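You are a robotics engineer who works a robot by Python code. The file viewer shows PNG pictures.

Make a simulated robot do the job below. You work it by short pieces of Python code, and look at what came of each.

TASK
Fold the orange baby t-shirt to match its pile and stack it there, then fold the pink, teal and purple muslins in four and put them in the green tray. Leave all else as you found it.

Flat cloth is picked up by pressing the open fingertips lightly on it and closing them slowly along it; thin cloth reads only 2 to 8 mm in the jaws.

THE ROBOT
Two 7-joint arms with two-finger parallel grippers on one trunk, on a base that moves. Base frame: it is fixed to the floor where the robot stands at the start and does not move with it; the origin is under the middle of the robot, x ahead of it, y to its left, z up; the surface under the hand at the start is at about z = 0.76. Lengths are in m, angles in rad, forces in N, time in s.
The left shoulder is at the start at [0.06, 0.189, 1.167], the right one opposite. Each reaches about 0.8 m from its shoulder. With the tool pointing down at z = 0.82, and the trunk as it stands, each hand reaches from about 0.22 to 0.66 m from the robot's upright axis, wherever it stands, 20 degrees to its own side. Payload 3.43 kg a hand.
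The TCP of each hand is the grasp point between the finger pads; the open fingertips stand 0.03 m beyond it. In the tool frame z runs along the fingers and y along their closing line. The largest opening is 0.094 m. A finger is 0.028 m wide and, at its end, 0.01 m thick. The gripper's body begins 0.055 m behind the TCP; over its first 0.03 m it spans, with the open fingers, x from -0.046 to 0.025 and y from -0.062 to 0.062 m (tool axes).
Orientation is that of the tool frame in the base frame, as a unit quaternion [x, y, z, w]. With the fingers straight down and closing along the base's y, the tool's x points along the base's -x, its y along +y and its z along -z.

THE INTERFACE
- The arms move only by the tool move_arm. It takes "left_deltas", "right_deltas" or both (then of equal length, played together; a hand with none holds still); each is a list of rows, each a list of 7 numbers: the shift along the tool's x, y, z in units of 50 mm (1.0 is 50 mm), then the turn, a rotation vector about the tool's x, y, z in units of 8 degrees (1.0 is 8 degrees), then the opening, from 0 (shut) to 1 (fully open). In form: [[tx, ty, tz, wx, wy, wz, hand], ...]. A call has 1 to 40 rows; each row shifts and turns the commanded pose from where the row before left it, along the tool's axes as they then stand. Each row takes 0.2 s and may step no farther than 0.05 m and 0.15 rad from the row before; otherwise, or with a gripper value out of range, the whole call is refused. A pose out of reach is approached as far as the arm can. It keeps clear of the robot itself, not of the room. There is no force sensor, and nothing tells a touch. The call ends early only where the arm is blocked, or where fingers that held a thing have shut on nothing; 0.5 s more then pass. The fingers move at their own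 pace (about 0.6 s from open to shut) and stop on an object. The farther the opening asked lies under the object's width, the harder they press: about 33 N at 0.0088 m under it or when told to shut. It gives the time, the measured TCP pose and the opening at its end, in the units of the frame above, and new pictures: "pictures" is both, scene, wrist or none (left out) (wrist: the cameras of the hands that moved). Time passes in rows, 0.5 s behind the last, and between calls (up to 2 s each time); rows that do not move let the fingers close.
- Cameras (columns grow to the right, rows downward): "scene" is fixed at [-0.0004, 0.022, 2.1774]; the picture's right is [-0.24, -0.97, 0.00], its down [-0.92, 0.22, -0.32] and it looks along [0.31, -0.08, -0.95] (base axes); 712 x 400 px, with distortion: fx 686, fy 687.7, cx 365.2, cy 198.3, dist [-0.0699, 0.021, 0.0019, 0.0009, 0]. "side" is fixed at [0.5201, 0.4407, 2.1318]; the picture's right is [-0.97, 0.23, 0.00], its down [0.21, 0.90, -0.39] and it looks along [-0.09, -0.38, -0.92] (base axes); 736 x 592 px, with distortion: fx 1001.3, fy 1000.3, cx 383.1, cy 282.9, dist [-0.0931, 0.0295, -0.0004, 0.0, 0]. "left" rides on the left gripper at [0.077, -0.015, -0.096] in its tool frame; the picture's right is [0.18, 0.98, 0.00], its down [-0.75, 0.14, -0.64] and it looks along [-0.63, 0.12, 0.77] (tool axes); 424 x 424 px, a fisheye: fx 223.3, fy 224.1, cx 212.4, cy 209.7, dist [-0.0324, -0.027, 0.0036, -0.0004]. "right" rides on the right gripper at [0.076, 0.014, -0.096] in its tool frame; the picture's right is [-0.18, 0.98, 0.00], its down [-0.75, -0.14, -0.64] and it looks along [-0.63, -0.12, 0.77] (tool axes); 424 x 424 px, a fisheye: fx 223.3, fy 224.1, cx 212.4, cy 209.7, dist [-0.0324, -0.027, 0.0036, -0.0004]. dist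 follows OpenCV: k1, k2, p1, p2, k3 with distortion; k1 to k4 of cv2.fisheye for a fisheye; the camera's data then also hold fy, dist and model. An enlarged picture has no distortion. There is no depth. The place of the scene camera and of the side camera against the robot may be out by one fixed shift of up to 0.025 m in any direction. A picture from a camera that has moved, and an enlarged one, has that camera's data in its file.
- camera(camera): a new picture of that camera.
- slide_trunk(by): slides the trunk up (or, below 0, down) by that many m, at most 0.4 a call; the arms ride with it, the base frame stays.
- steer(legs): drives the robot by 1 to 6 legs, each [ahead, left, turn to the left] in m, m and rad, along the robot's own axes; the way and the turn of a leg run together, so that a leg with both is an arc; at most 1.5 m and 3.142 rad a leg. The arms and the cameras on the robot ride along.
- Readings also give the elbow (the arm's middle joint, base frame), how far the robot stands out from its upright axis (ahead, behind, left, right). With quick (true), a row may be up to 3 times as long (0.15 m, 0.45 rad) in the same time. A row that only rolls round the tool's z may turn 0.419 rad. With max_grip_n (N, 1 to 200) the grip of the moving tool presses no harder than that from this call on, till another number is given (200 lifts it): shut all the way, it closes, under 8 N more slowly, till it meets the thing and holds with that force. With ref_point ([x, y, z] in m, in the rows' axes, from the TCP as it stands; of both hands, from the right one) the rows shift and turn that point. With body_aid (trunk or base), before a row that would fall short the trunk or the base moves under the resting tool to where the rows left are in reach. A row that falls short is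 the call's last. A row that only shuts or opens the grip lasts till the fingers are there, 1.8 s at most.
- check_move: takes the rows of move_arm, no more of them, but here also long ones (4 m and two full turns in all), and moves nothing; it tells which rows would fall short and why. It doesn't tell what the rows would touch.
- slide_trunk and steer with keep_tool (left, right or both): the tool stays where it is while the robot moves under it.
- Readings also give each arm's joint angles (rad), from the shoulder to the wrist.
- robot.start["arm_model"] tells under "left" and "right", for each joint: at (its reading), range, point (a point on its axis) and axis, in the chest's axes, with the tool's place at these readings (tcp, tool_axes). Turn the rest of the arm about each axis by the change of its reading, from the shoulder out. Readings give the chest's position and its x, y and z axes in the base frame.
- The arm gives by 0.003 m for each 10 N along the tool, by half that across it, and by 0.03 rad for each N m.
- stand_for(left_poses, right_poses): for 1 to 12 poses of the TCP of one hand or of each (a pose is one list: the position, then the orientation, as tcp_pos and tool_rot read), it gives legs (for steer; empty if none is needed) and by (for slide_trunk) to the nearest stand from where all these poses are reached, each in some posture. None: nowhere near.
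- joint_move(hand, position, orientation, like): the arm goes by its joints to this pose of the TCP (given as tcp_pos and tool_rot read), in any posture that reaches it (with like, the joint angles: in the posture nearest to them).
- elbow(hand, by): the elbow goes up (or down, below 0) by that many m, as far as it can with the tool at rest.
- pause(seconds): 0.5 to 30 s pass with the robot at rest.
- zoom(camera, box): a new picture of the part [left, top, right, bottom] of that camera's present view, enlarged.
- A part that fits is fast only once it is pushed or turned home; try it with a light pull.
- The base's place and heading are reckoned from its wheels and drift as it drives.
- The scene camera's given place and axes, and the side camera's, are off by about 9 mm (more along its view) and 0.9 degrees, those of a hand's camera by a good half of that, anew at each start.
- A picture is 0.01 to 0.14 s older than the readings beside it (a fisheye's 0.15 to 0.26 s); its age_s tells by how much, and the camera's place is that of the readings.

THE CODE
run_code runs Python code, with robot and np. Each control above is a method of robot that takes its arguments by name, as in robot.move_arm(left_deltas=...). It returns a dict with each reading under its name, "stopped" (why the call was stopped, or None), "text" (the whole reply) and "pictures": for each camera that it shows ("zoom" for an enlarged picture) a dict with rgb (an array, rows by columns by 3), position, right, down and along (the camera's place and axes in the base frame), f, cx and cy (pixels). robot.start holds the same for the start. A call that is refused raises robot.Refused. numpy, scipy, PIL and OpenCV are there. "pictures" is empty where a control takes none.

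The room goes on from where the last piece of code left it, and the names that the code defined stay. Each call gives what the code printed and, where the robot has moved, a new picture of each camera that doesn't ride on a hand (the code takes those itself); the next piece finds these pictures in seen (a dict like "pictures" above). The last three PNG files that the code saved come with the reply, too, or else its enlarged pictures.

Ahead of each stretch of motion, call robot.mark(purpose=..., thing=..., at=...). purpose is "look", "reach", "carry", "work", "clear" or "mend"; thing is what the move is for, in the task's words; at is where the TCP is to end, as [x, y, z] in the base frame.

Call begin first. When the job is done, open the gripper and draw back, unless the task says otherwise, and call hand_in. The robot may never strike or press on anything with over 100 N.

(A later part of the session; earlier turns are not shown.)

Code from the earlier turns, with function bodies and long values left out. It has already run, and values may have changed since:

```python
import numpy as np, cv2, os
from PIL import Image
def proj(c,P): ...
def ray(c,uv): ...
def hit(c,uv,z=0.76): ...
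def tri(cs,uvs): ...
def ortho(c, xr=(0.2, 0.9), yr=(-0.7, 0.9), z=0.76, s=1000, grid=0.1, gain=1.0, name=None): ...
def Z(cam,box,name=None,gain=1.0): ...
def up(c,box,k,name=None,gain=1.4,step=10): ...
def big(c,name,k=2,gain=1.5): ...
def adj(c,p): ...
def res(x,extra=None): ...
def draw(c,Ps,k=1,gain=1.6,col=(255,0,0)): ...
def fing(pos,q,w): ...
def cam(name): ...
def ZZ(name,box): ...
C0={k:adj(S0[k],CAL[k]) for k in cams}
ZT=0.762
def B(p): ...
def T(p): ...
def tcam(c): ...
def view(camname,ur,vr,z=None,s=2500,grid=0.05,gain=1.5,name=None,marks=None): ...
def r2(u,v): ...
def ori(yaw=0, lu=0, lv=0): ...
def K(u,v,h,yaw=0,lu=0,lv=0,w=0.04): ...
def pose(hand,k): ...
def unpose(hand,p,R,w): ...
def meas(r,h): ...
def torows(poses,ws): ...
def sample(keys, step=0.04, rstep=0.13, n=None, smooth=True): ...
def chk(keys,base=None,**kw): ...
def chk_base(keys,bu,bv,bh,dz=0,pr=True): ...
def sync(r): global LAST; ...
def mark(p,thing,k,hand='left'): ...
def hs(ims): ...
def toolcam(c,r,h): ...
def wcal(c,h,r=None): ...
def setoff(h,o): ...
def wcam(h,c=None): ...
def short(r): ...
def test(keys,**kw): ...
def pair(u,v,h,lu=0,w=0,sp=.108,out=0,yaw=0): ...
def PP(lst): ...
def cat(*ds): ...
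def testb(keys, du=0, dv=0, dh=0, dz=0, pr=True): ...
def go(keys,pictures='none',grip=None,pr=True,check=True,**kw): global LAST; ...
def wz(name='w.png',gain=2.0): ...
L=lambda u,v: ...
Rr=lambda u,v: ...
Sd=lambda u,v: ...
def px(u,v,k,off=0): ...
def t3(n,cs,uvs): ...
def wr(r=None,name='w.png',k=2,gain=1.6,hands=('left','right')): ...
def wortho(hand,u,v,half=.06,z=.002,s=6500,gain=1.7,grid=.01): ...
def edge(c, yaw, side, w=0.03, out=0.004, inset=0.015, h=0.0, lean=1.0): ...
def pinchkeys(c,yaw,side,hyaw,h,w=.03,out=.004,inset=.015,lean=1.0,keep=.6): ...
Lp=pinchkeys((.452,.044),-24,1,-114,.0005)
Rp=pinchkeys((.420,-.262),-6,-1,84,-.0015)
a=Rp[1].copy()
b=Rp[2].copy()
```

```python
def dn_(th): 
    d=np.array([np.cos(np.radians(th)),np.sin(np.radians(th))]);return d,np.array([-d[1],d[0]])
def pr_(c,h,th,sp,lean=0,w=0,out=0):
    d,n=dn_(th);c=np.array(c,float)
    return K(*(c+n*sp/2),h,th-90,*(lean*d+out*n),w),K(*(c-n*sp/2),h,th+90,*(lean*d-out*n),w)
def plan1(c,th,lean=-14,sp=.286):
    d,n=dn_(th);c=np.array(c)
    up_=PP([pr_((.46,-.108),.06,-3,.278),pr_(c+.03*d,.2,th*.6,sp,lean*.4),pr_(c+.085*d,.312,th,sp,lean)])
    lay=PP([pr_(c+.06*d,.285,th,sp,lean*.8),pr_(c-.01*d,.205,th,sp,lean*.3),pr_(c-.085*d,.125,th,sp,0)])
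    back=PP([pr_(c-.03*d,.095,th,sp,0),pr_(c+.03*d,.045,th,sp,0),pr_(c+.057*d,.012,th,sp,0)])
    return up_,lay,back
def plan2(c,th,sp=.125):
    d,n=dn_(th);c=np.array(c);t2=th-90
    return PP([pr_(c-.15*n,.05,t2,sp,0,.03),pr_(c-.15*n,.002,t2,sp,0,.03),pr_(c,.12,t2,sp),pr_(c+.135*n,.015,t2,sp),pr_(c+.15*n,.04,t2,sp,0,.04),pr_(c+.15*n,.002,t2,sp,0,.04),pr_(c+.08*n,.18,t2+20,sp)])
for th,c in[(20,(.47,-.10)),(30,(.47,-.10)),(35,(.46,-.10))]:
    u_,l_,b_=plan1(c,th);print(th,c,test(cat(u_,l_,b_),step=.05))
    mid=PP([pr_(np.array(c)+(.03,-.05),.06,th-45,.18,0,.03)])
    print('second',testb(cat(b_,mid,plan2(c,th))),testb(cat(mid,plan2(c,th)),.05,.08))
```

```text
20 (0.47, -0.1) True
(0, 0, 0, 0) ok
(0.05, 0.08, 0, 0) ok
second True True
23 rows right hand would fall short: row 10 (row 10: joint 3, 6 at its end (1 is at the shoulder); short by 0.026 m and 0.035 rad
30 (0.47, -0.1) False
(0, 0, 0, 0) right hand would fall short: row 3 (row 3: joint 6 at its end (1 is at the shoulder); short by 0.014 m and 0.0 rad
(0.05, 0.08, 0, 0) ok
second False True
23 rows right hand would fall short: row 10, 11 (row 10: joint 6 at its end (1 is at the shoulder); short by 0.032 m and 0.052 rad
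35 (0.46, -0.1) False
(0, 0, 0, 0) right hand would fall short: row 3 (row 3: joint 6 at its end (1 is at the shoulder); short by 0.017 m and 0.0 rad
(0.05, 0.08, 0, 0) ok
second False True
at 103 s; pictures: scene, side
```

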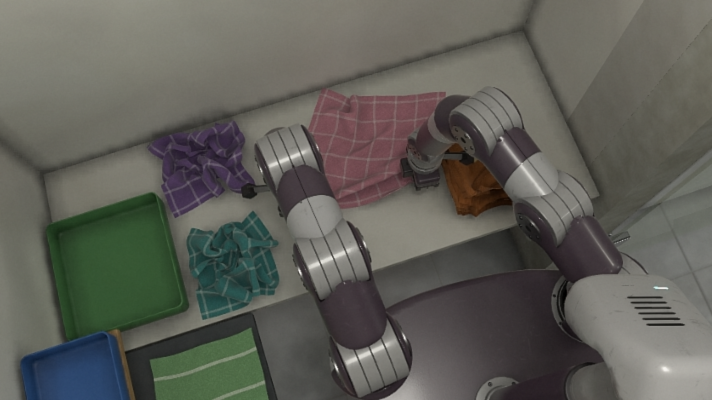

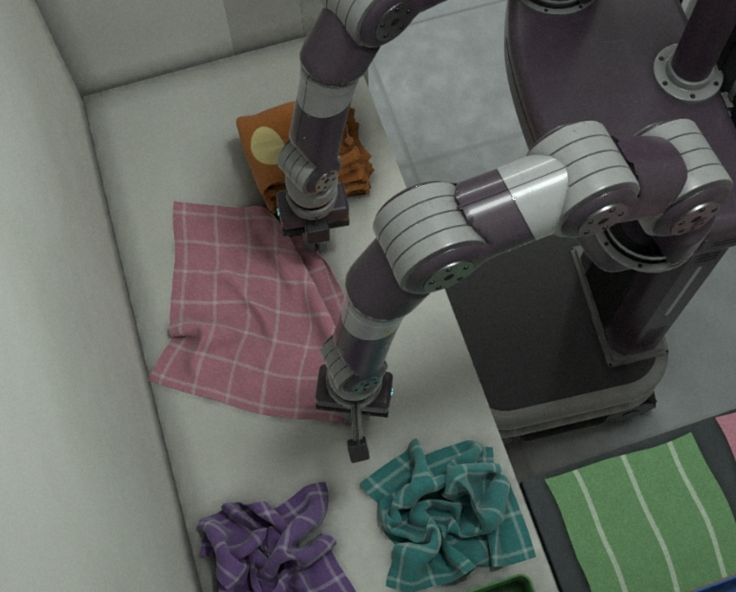

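```python
u_,l_,b_=plan1((.47,-.10),20)
mark('work','pink muslin',u_['left'][-1])
r=go(u_,step=.03,pictures='wrist');wr(r)
big(ZZ('side',[130,170,400,450]),'a.png',1.4,1.7)
```

```text
left 14 rows; meas [  0.5028   0.0646   0.3108 -70.2752 -13.0045  -4.6048   0.0023] err mm [ 1.8  1.2 -1.2]
right 14 rows; meas [  0.5988  -0.2051   0.3106 110.0791 -13.1385  -4.8301   0.002 ] err mm [-0.   0.2 -1.4]
at 108 s; pictures: scene, side, w.png, a.png
```

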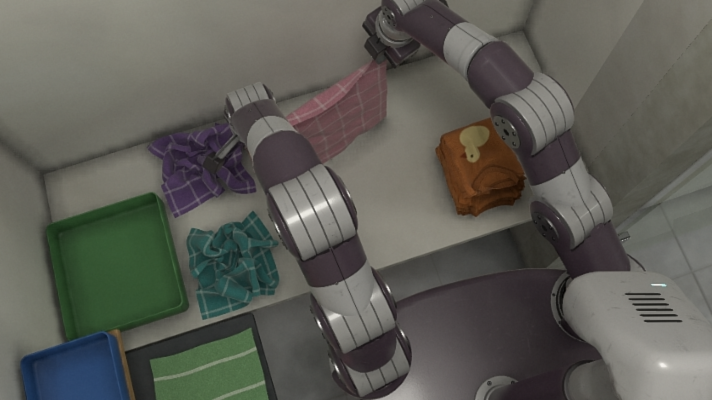

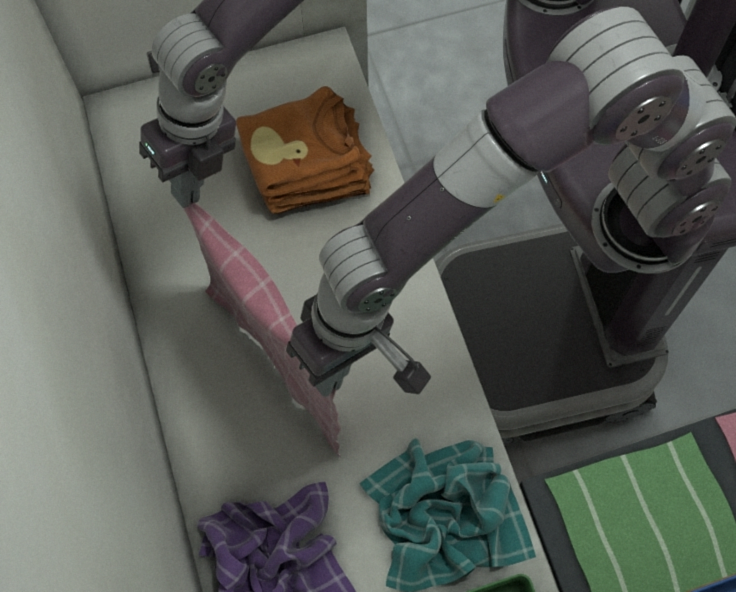

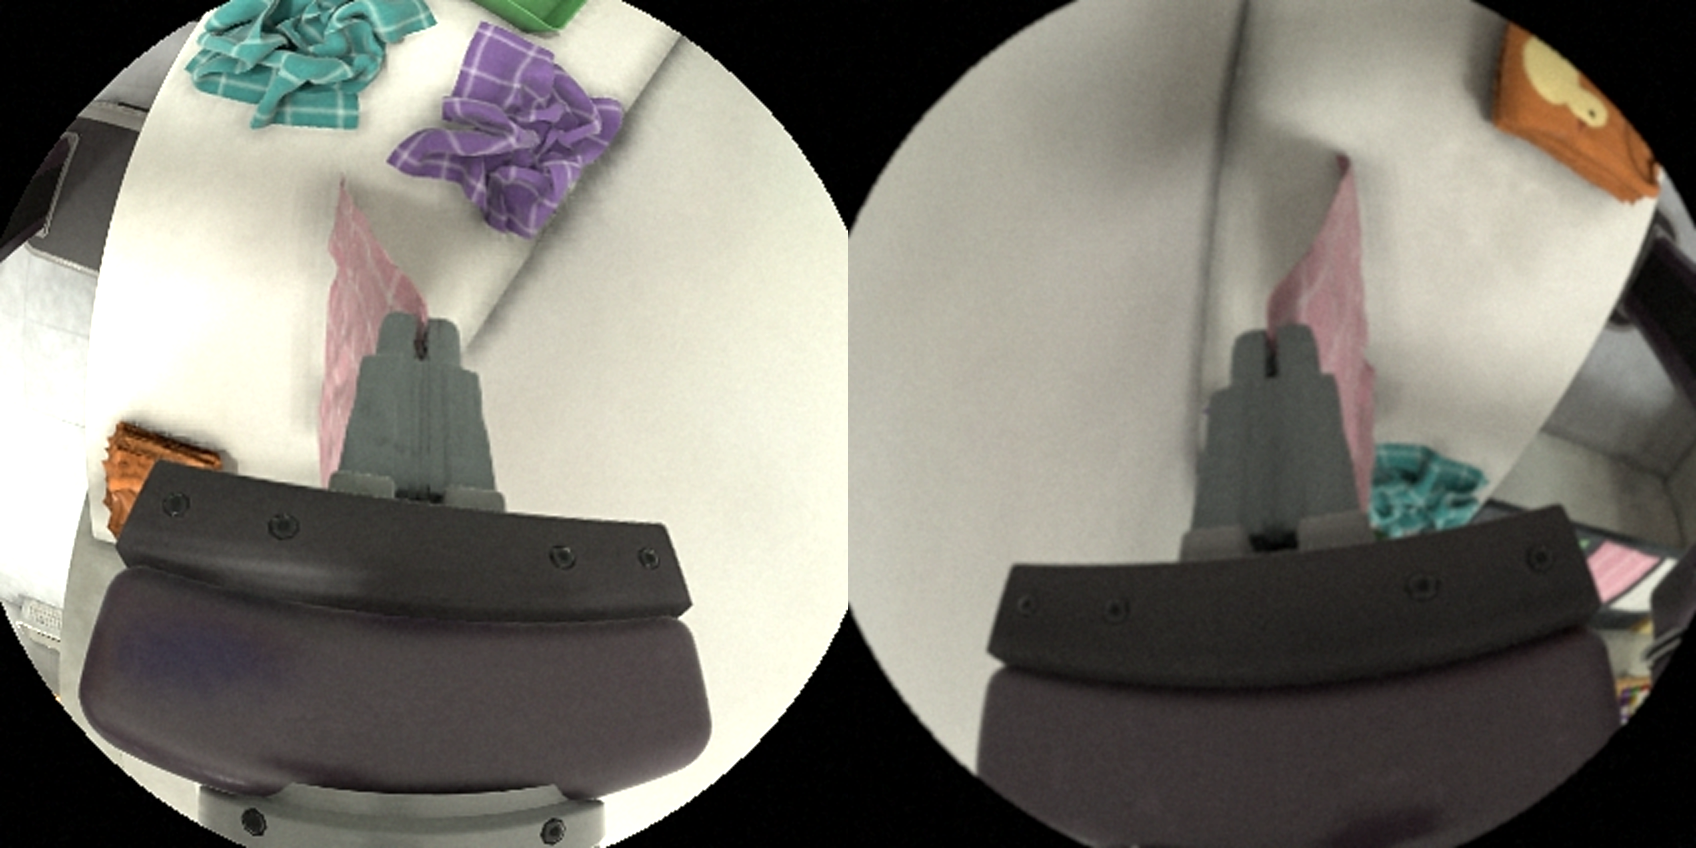

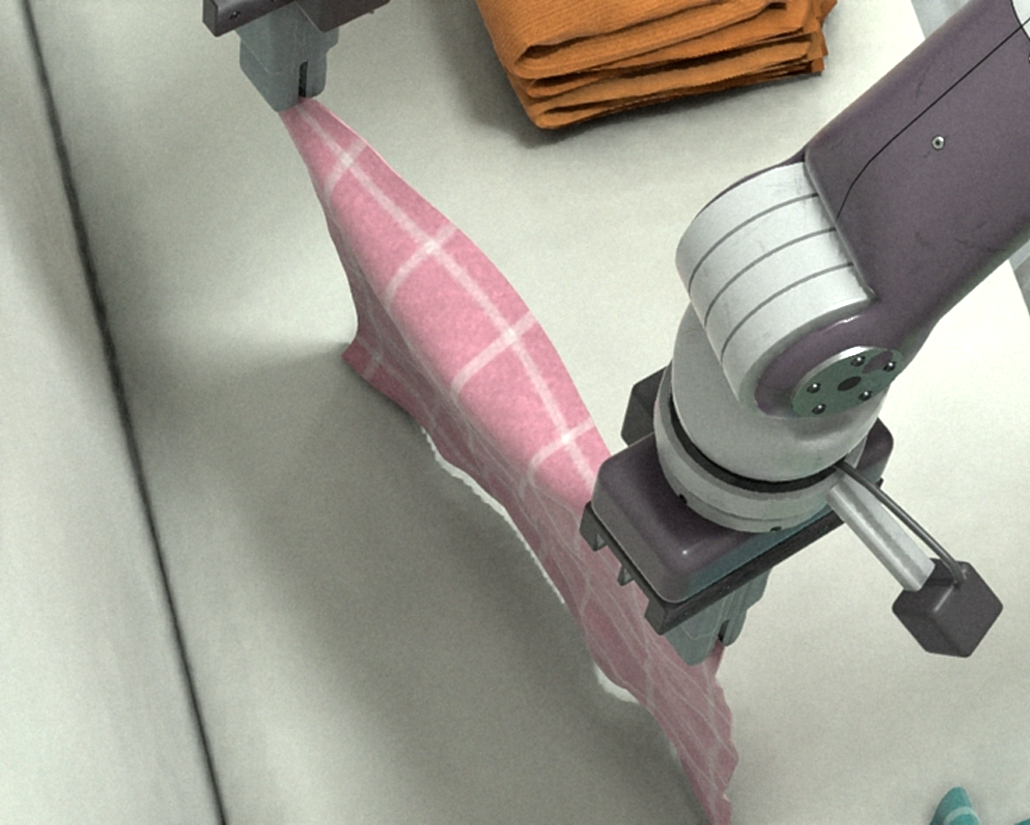

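```python
sd=C0['side']
t3('bottom R',[sd,dict(wcam('right',r['pictures']['right']),T=1)],[(205,289),px(1340,157,2,848)])
t3('bottom L',[sd,dict(wcam('left',r['pictures']['left']),T=1)],[(338,455),px(342,180,2)])
SPM=.292
u_,l_,b_=plan1((.47,-.10),20,sp=SPM)
r=go(l_,step=.022,pictures='wrist');wr(r)
a,zs=view('side',(0.30,0.70),(-0.32,0.13),s=2000,gain=1.7);b,zs=view('scene',(0.30,0.70),(-0.32,0.13),s=2000,gain=1.7);Image.fromarray(hs([a,b])).save('a.png')
```

```text
bottom R [ 0.6195 -0.224   0.0031] [0.0006 0.0006]
bottom L [ 0.5071  0.0588 -0.0455] [0.0021 0.0021]
left 12 rows; meas [  0.3427   0.0092   0.1234 -70.1336  -0.1607  -0.0207   0.0023] err mm [ 2.5  1.1 -1.6]
right 12 rows; meas [  0.4405  -0.2656   0.1252 109.8049  -0.0907   0.0701   0.002 ] err mm [0.5 0.6 0.2]
at 112 s; pictures: scene, side, w.png, a.png
```

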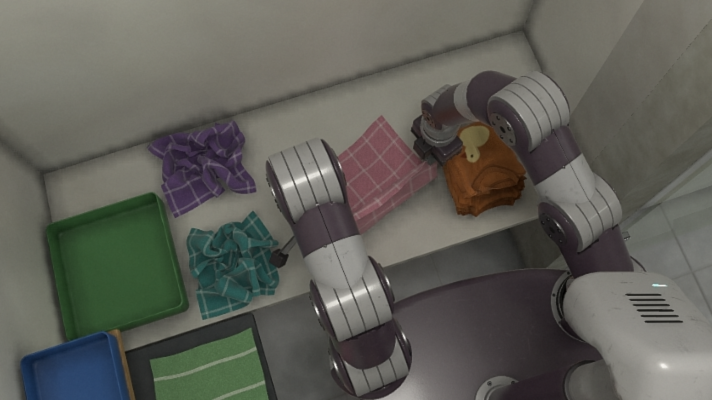

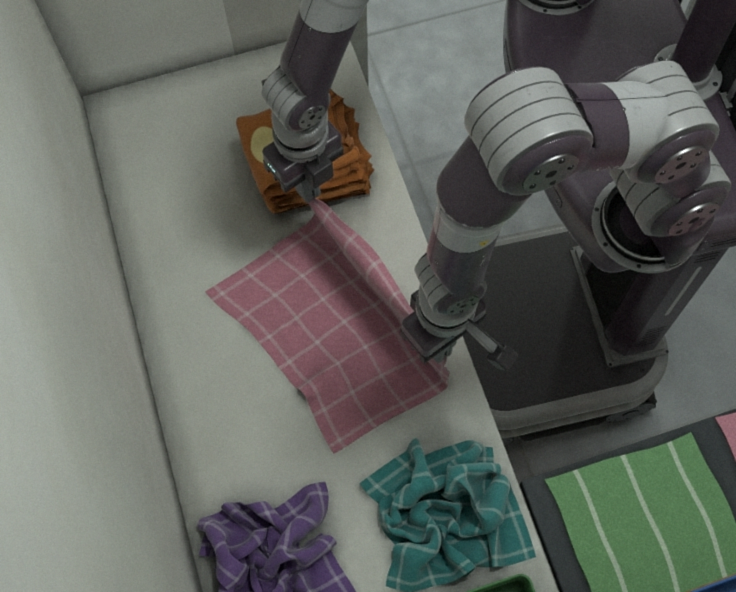

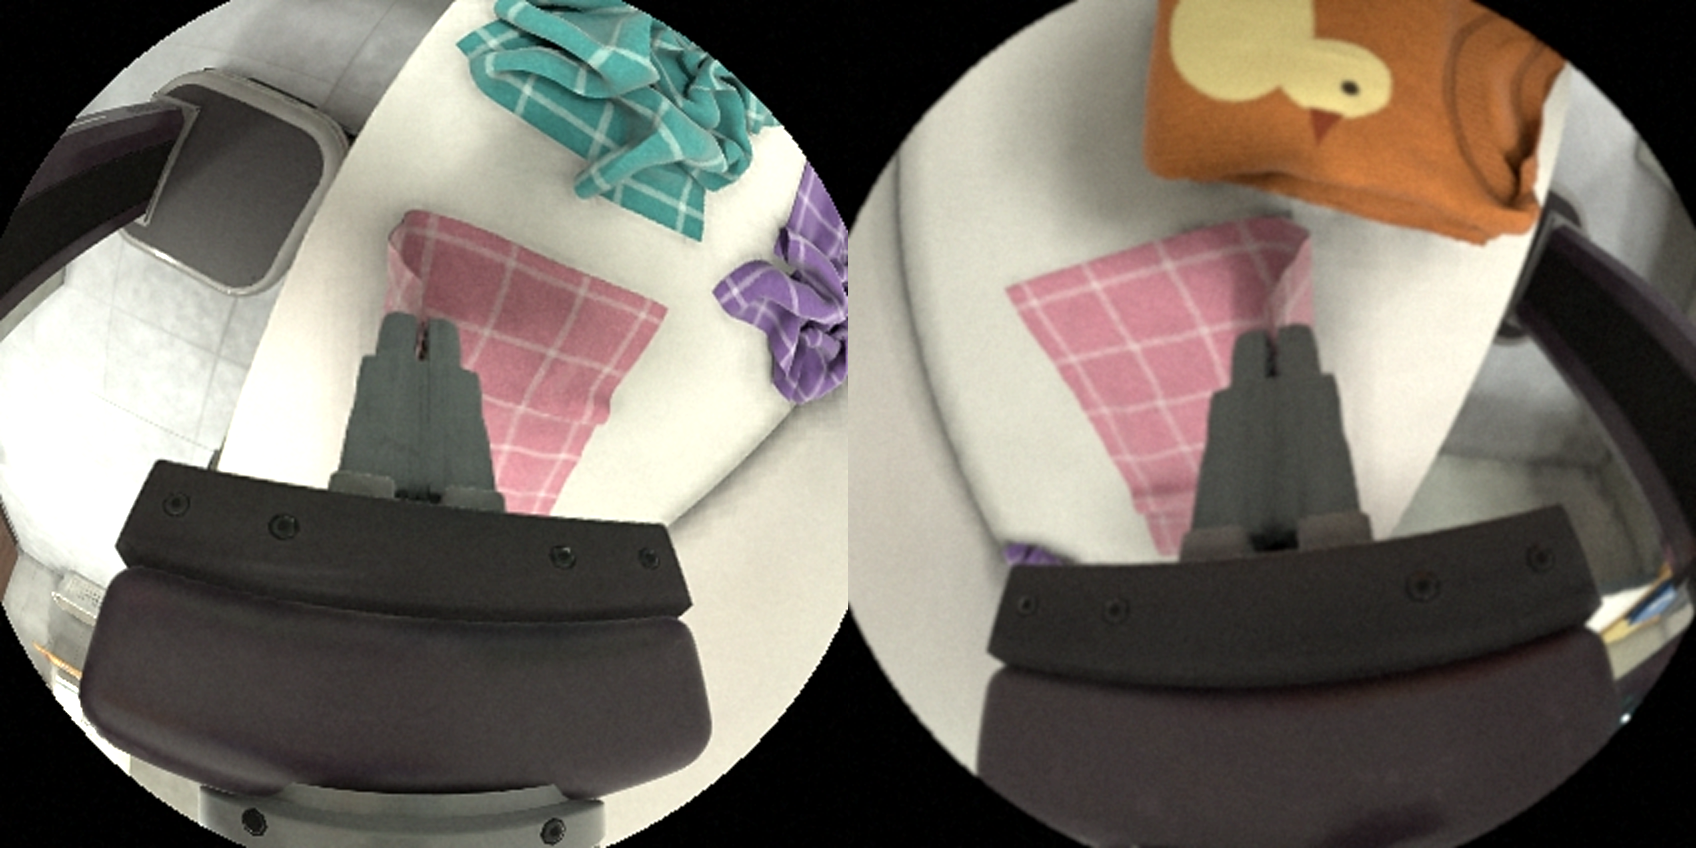

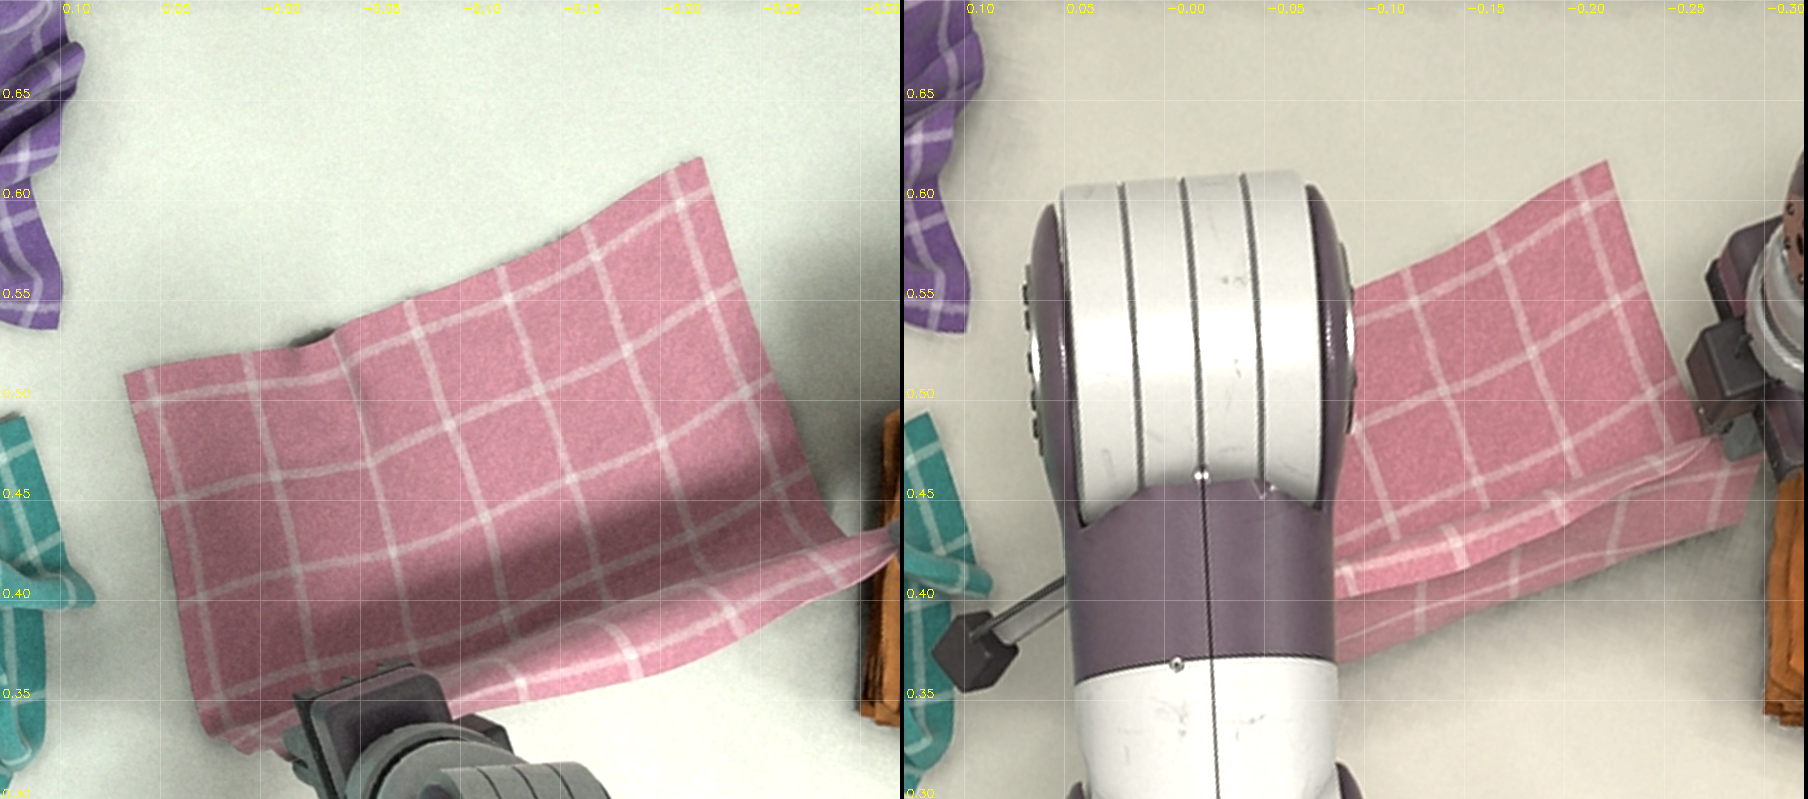

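```python
th=20.5;d,n=dn_(th);E=np.array([.567,-.0765])
for ln in(14,10,6,3,0):
    b_=PP([pr_(E-.125*d,.10,th,.294,ln),pr_(E-.07*d,.052,th,.294,ln*.4),pr_(E-.03*d,.014,th,.292,0)])
    if test(b_,step=.02):break
print(ln)
r=go(b_,step=.02,pictures='wrist');wr(r)
a,zs=view('side',(0.30,0.70),(-0.32,0.13),s=2000,gain=1.7);b,zs=view('scene',(0.30,0.70),(-0.32,0.13),s=2000,gain=1.7);Image.fromarray(hs([a,b])).save('a.png')
```

```text
11 rows right hand would fall short: row 4, 5 (row 4: joint 6 at its end (1 is at the shoulder); short by 0.013 m and 0.017 rad
10
left 11 rows; meas [  0.4893   0.0505   0.013  -69.4658   0.0695   0.0911   0.0023] err mm [ 1.5  0.8 -1. ]
right 11 rows; meas [  0.5908  -0.2231   0.0134 110.2793   0.2303   0.1122   0.002 ] err mm [ 0.8  0.6 -0.6]
at 114 s; pictures: scene, side, w.png, a.png
```

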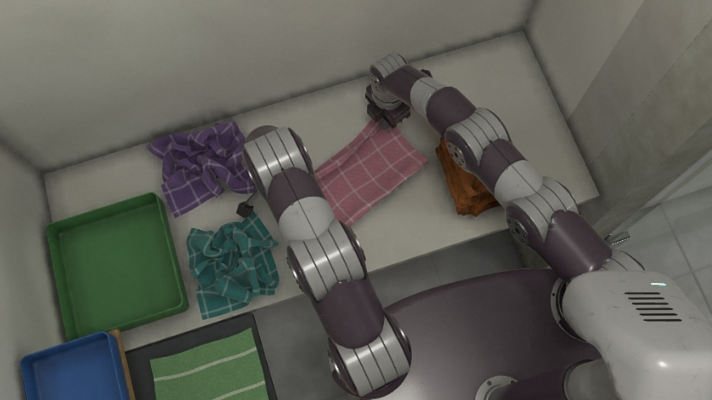

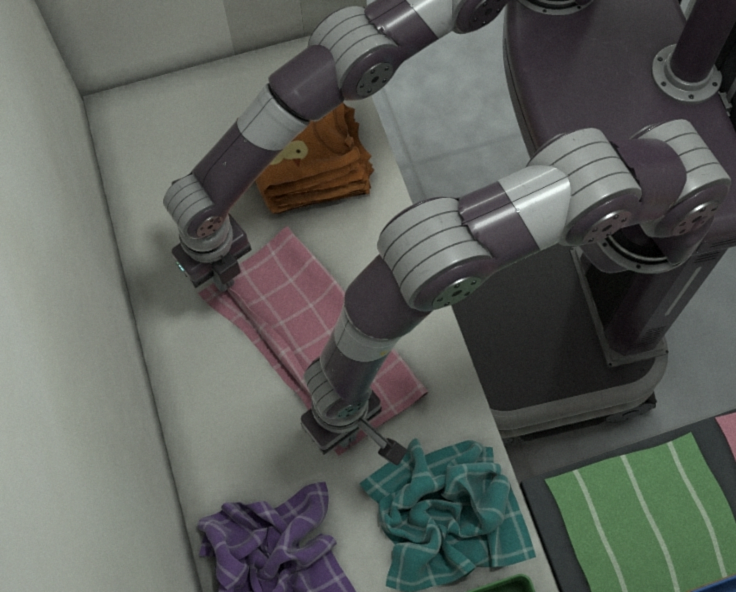

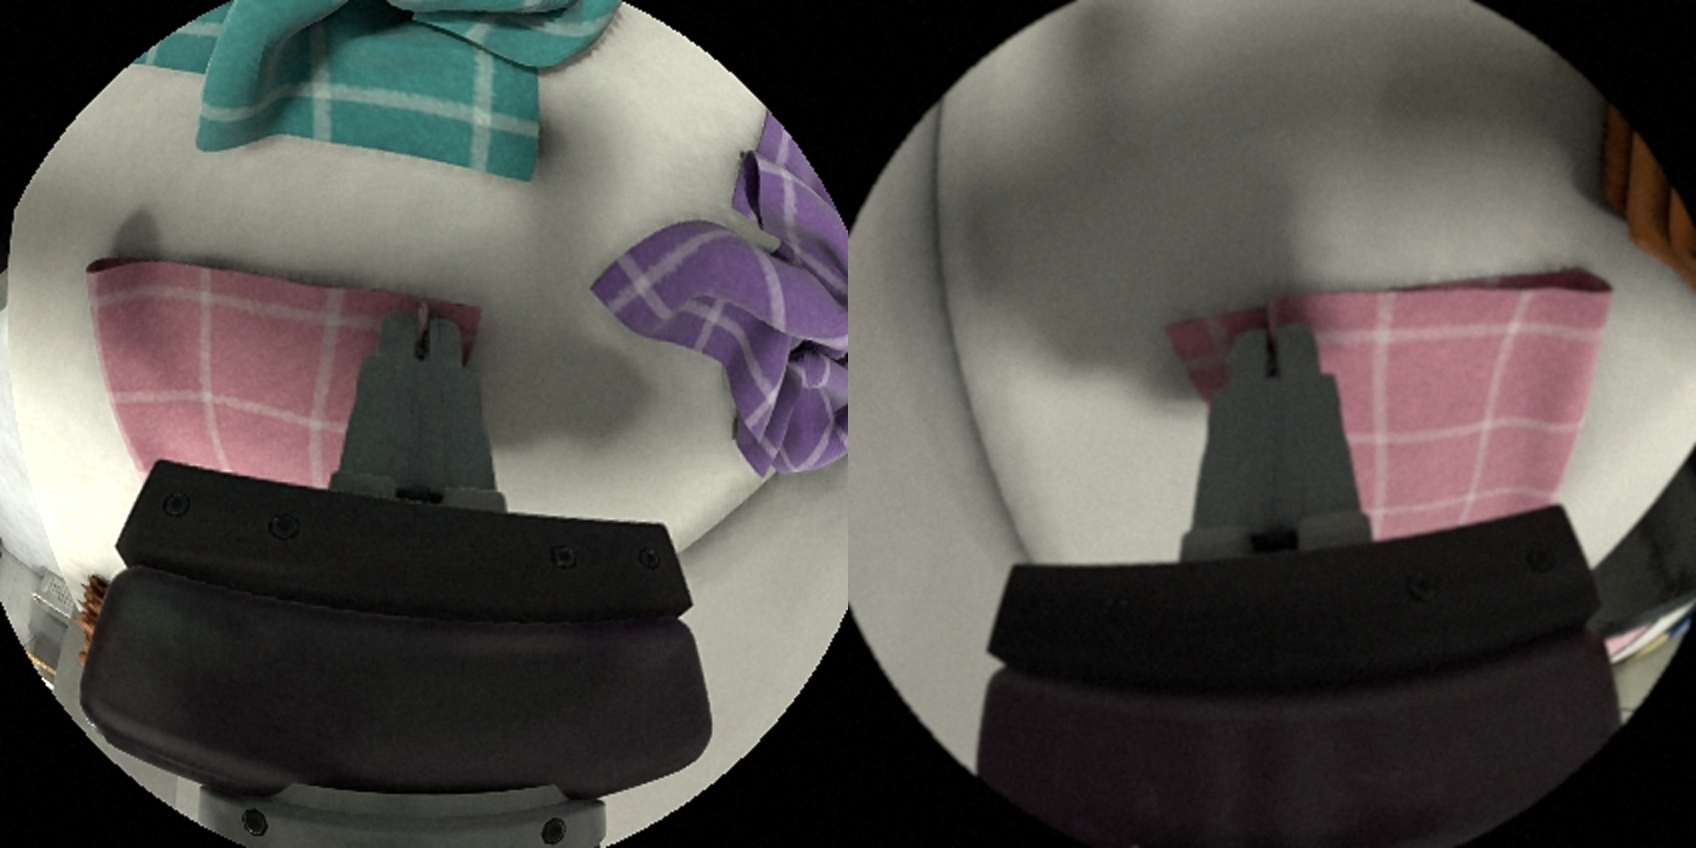

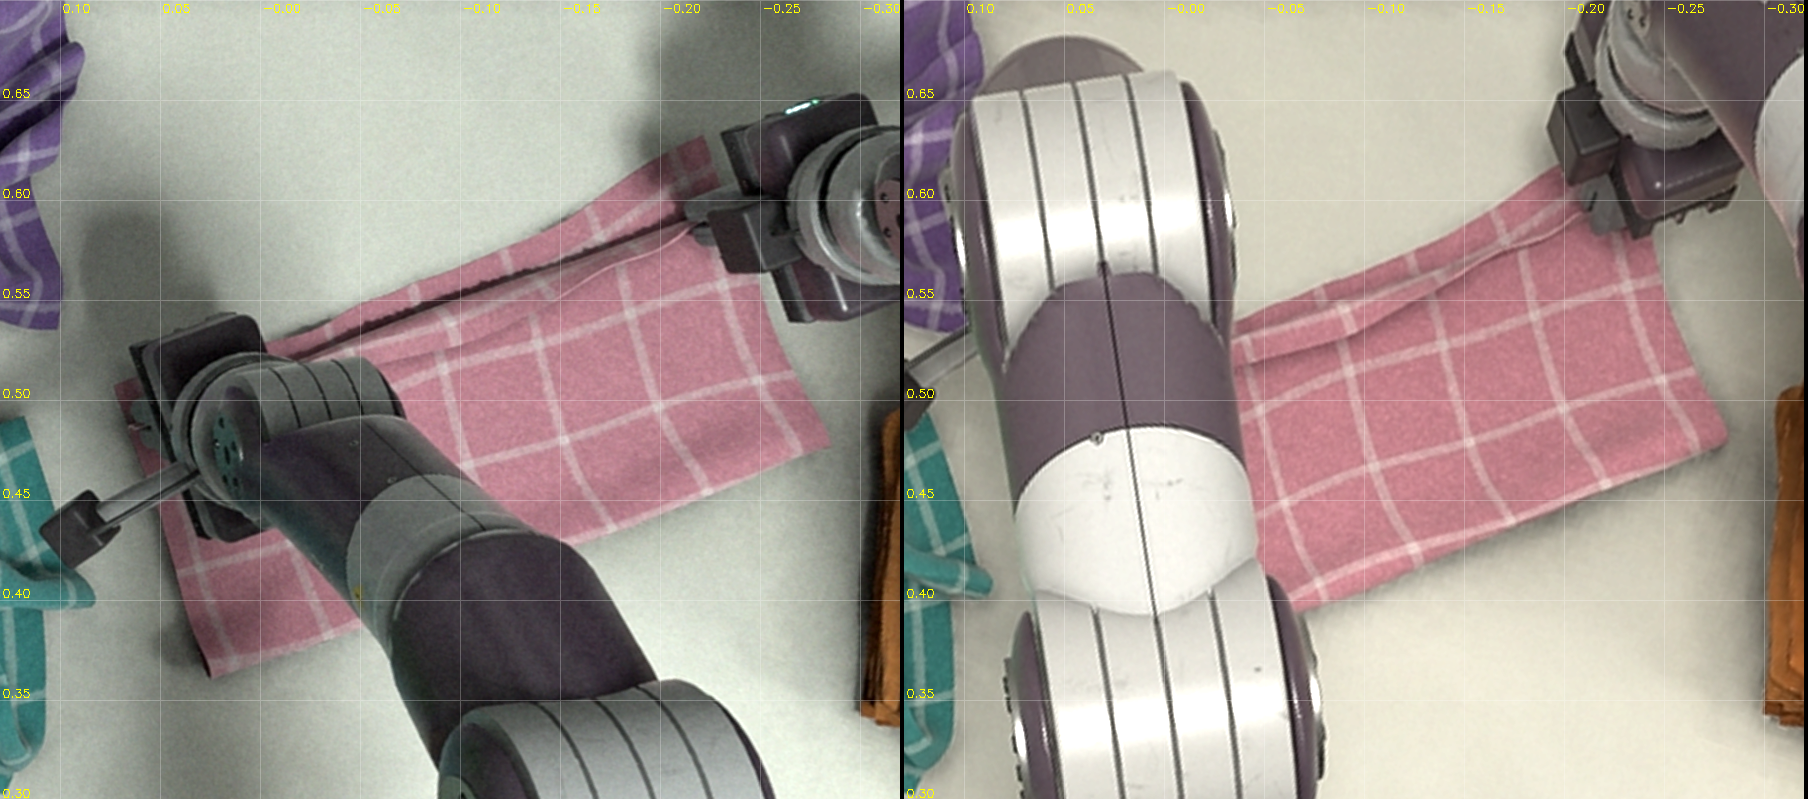

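```python
for ln in(0,-2,-4,-6):
    a={'left':[K(.489,.047,.011,-69.5,0,0,0),K(.496,.050,.013,-69.5,0,0,.022),K(.50,.045,.045,-75,0,0,.03)],
       'right':[K(.600,-.216,.011,110.5,ln,ln*.35,0),K(.604,-.215,.014,110.5,ln-2,ln*.35-.7,.022),K(.595,-.225,.05,103,ln-2,ln*.35-.7,.03)]}
    if test(a,n=[2,3,2]):break
print(ln)
mark('clear','pink muslin',a['left'][-1])
r=go(a,n=[2,3,2],pictures='wrist');wr(r)
def both(ur,vr,s=2000,name='a.png',z=None,gain=1.7,grid=.05):
    a,zs=view('side',ur,vr,s=s,gain=gain,z=z,grid=grid);b,zs=view('scene',ur,vr,s=s,gain=gain,z=z,grid=grid);Image.fromarray(hs([a,b])).save(name)
both((0.33,0.68),(-0.31,0.11))
```

```text
7 rows right hand would fall short: row 1, 2 (row 1: joint 6 at its end (1 is at the shoulder); short by 0.008 m and 0.0 rad
-2
left 7 rows; meas [  0.5019   0.0456   0.0435 -75.2497  -0.0135   0.1615   0.03  ] err mm [ 1.9  0.6 -1.5]
right 7 rows; meas [  0.5963  -0.2239   0.0492 103.2848  -3.9506  -1.5791   0.0304] err mm [ 1.3  1.1 -0.8]
at 116 s; pictures: scene, side, w.png, a.png
```

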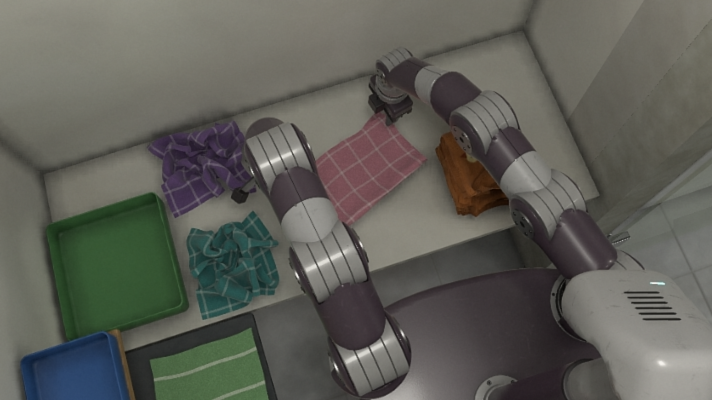

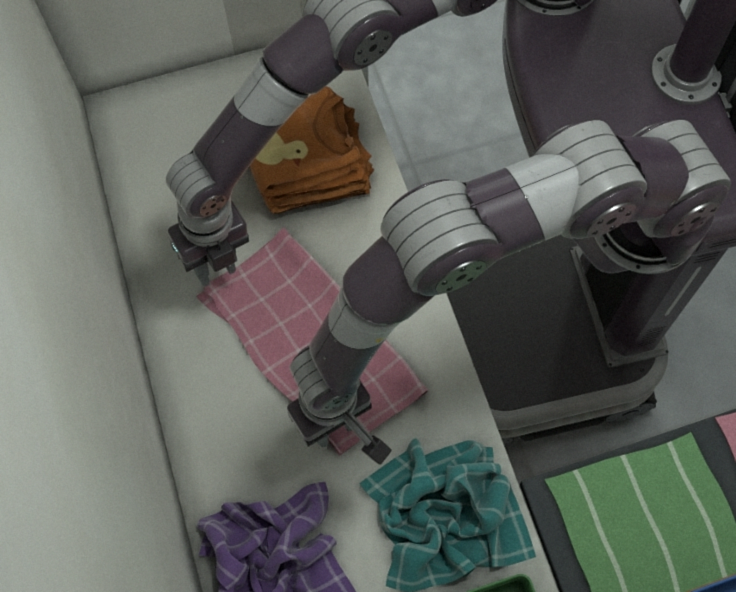

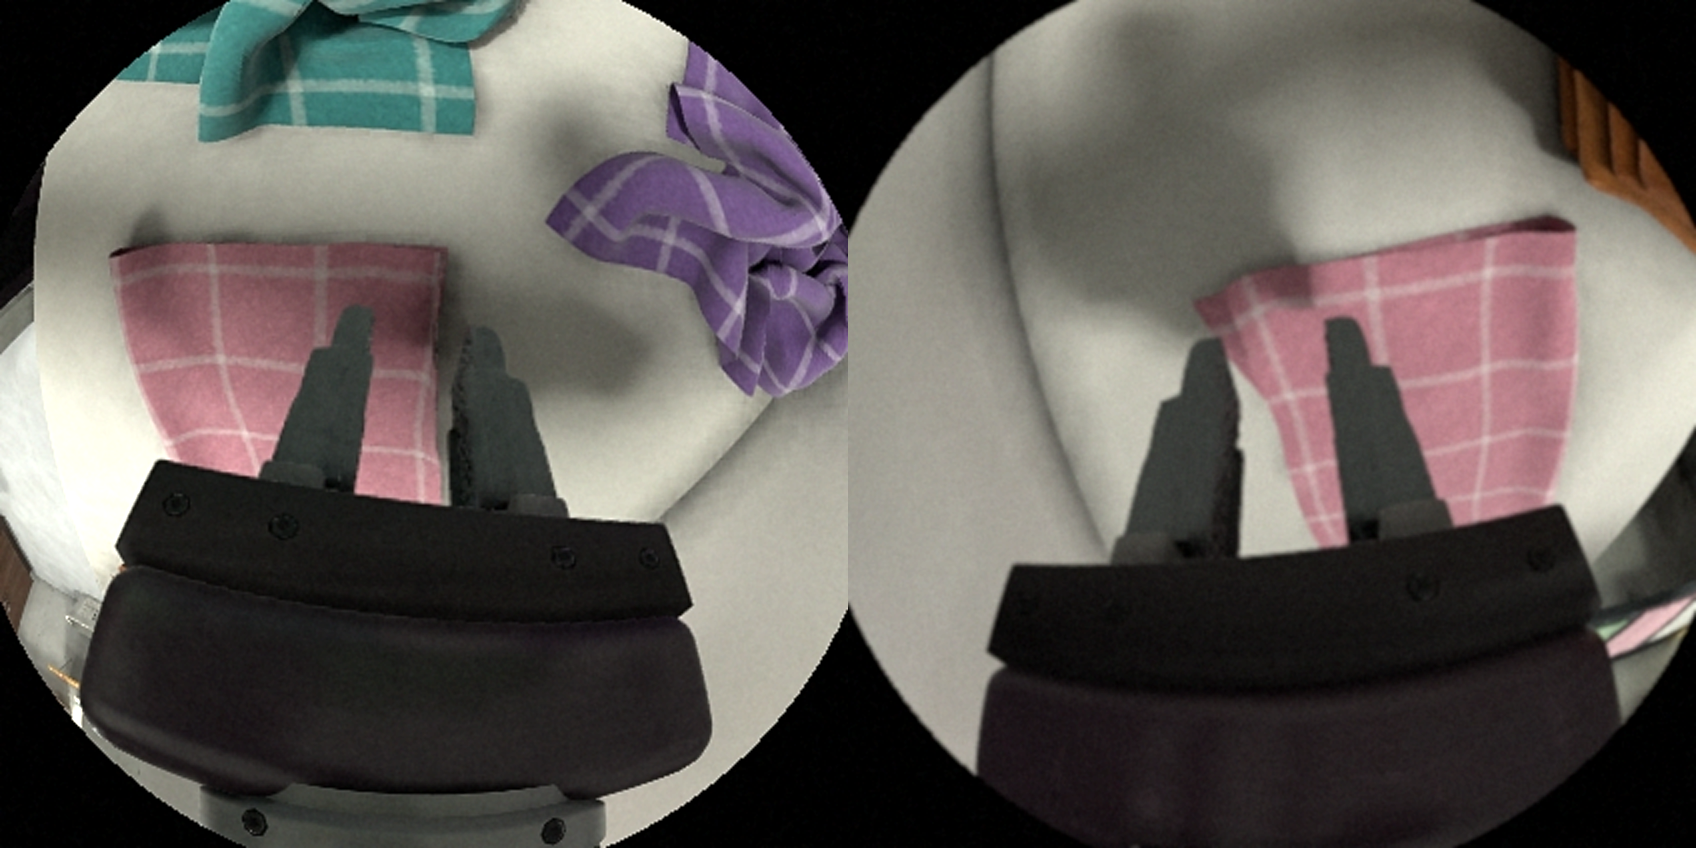

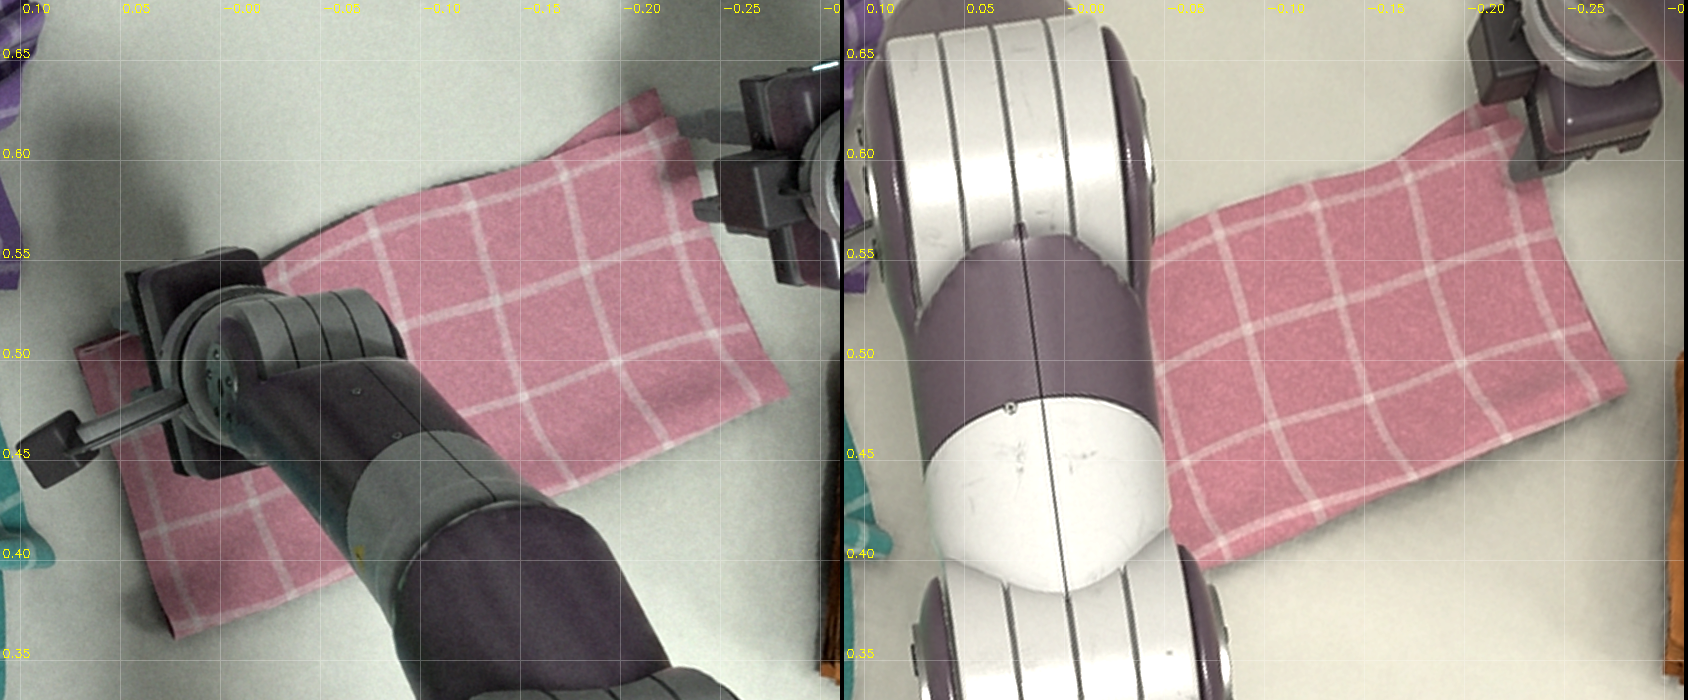

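```python
Fp=pinchkeys((.620,-.228),112.5,-1,-157.5,.001,inset=.014);Np=pinchkeys((.483,-.284),112.5,1,22.5,-.003,inset=.017,lean=.5)
print(Fp[1],Np[1])
def hov(k,h): k=k.copy();k[2]=h;return k
for ln in(0,-3,-6,-9):
    f=[k.copy() for k in Fp]
    for k in f: k[4]+=ln*.92;k[5]+=ln*.38
    keys={'left':[K(.56,-.07,.06,-120,-2,0,.03),hov(f[0],.04)],'right':[K(.515,-.25,.065,55,0,0,.03),hov(Np[0],.04)]}
    if test(cat(keys,{'left':f[:2],'right':Np[:2]}),rstep=.14):break
print(ln);Fp=f
mark('reach','pink muslin',Fp[1])
r=go(keys,rstep=.14,pictures='wrist');wr(r)
Image.fromarray(hs([wortho('left',.60,-.22),wortho('right',.50,-.26)])).save('a.png')
```

```text
[   0.6029   -0.2232    0.001  -157.5       0.3827   -0.9239    0.03  ] [ 0.4945 -0.2673 -0.003  22.5     0.1913 -0.4619  0.03  ]
15 rows left hand would fall short: row 13 (row 13: joint 6 at its end (1 is at the shoulder); short by 0.004 m and 0.0 rad
-3
left 12 rows; meas [   0.6056   -0.2218    0.0385 -157.1831   -2.3238   -2.2154    0.03  ] err mm [ 2.8  1.4 -1.5]
right 12 rows; meas [ 0.4949 -0.2672  0.0393 22.4556  0.4087 -0.4016  0.0304] err mm [ 0.4  0.2 -0.7]
at 120 s; pictures: scene, side, w.png, a.png
```

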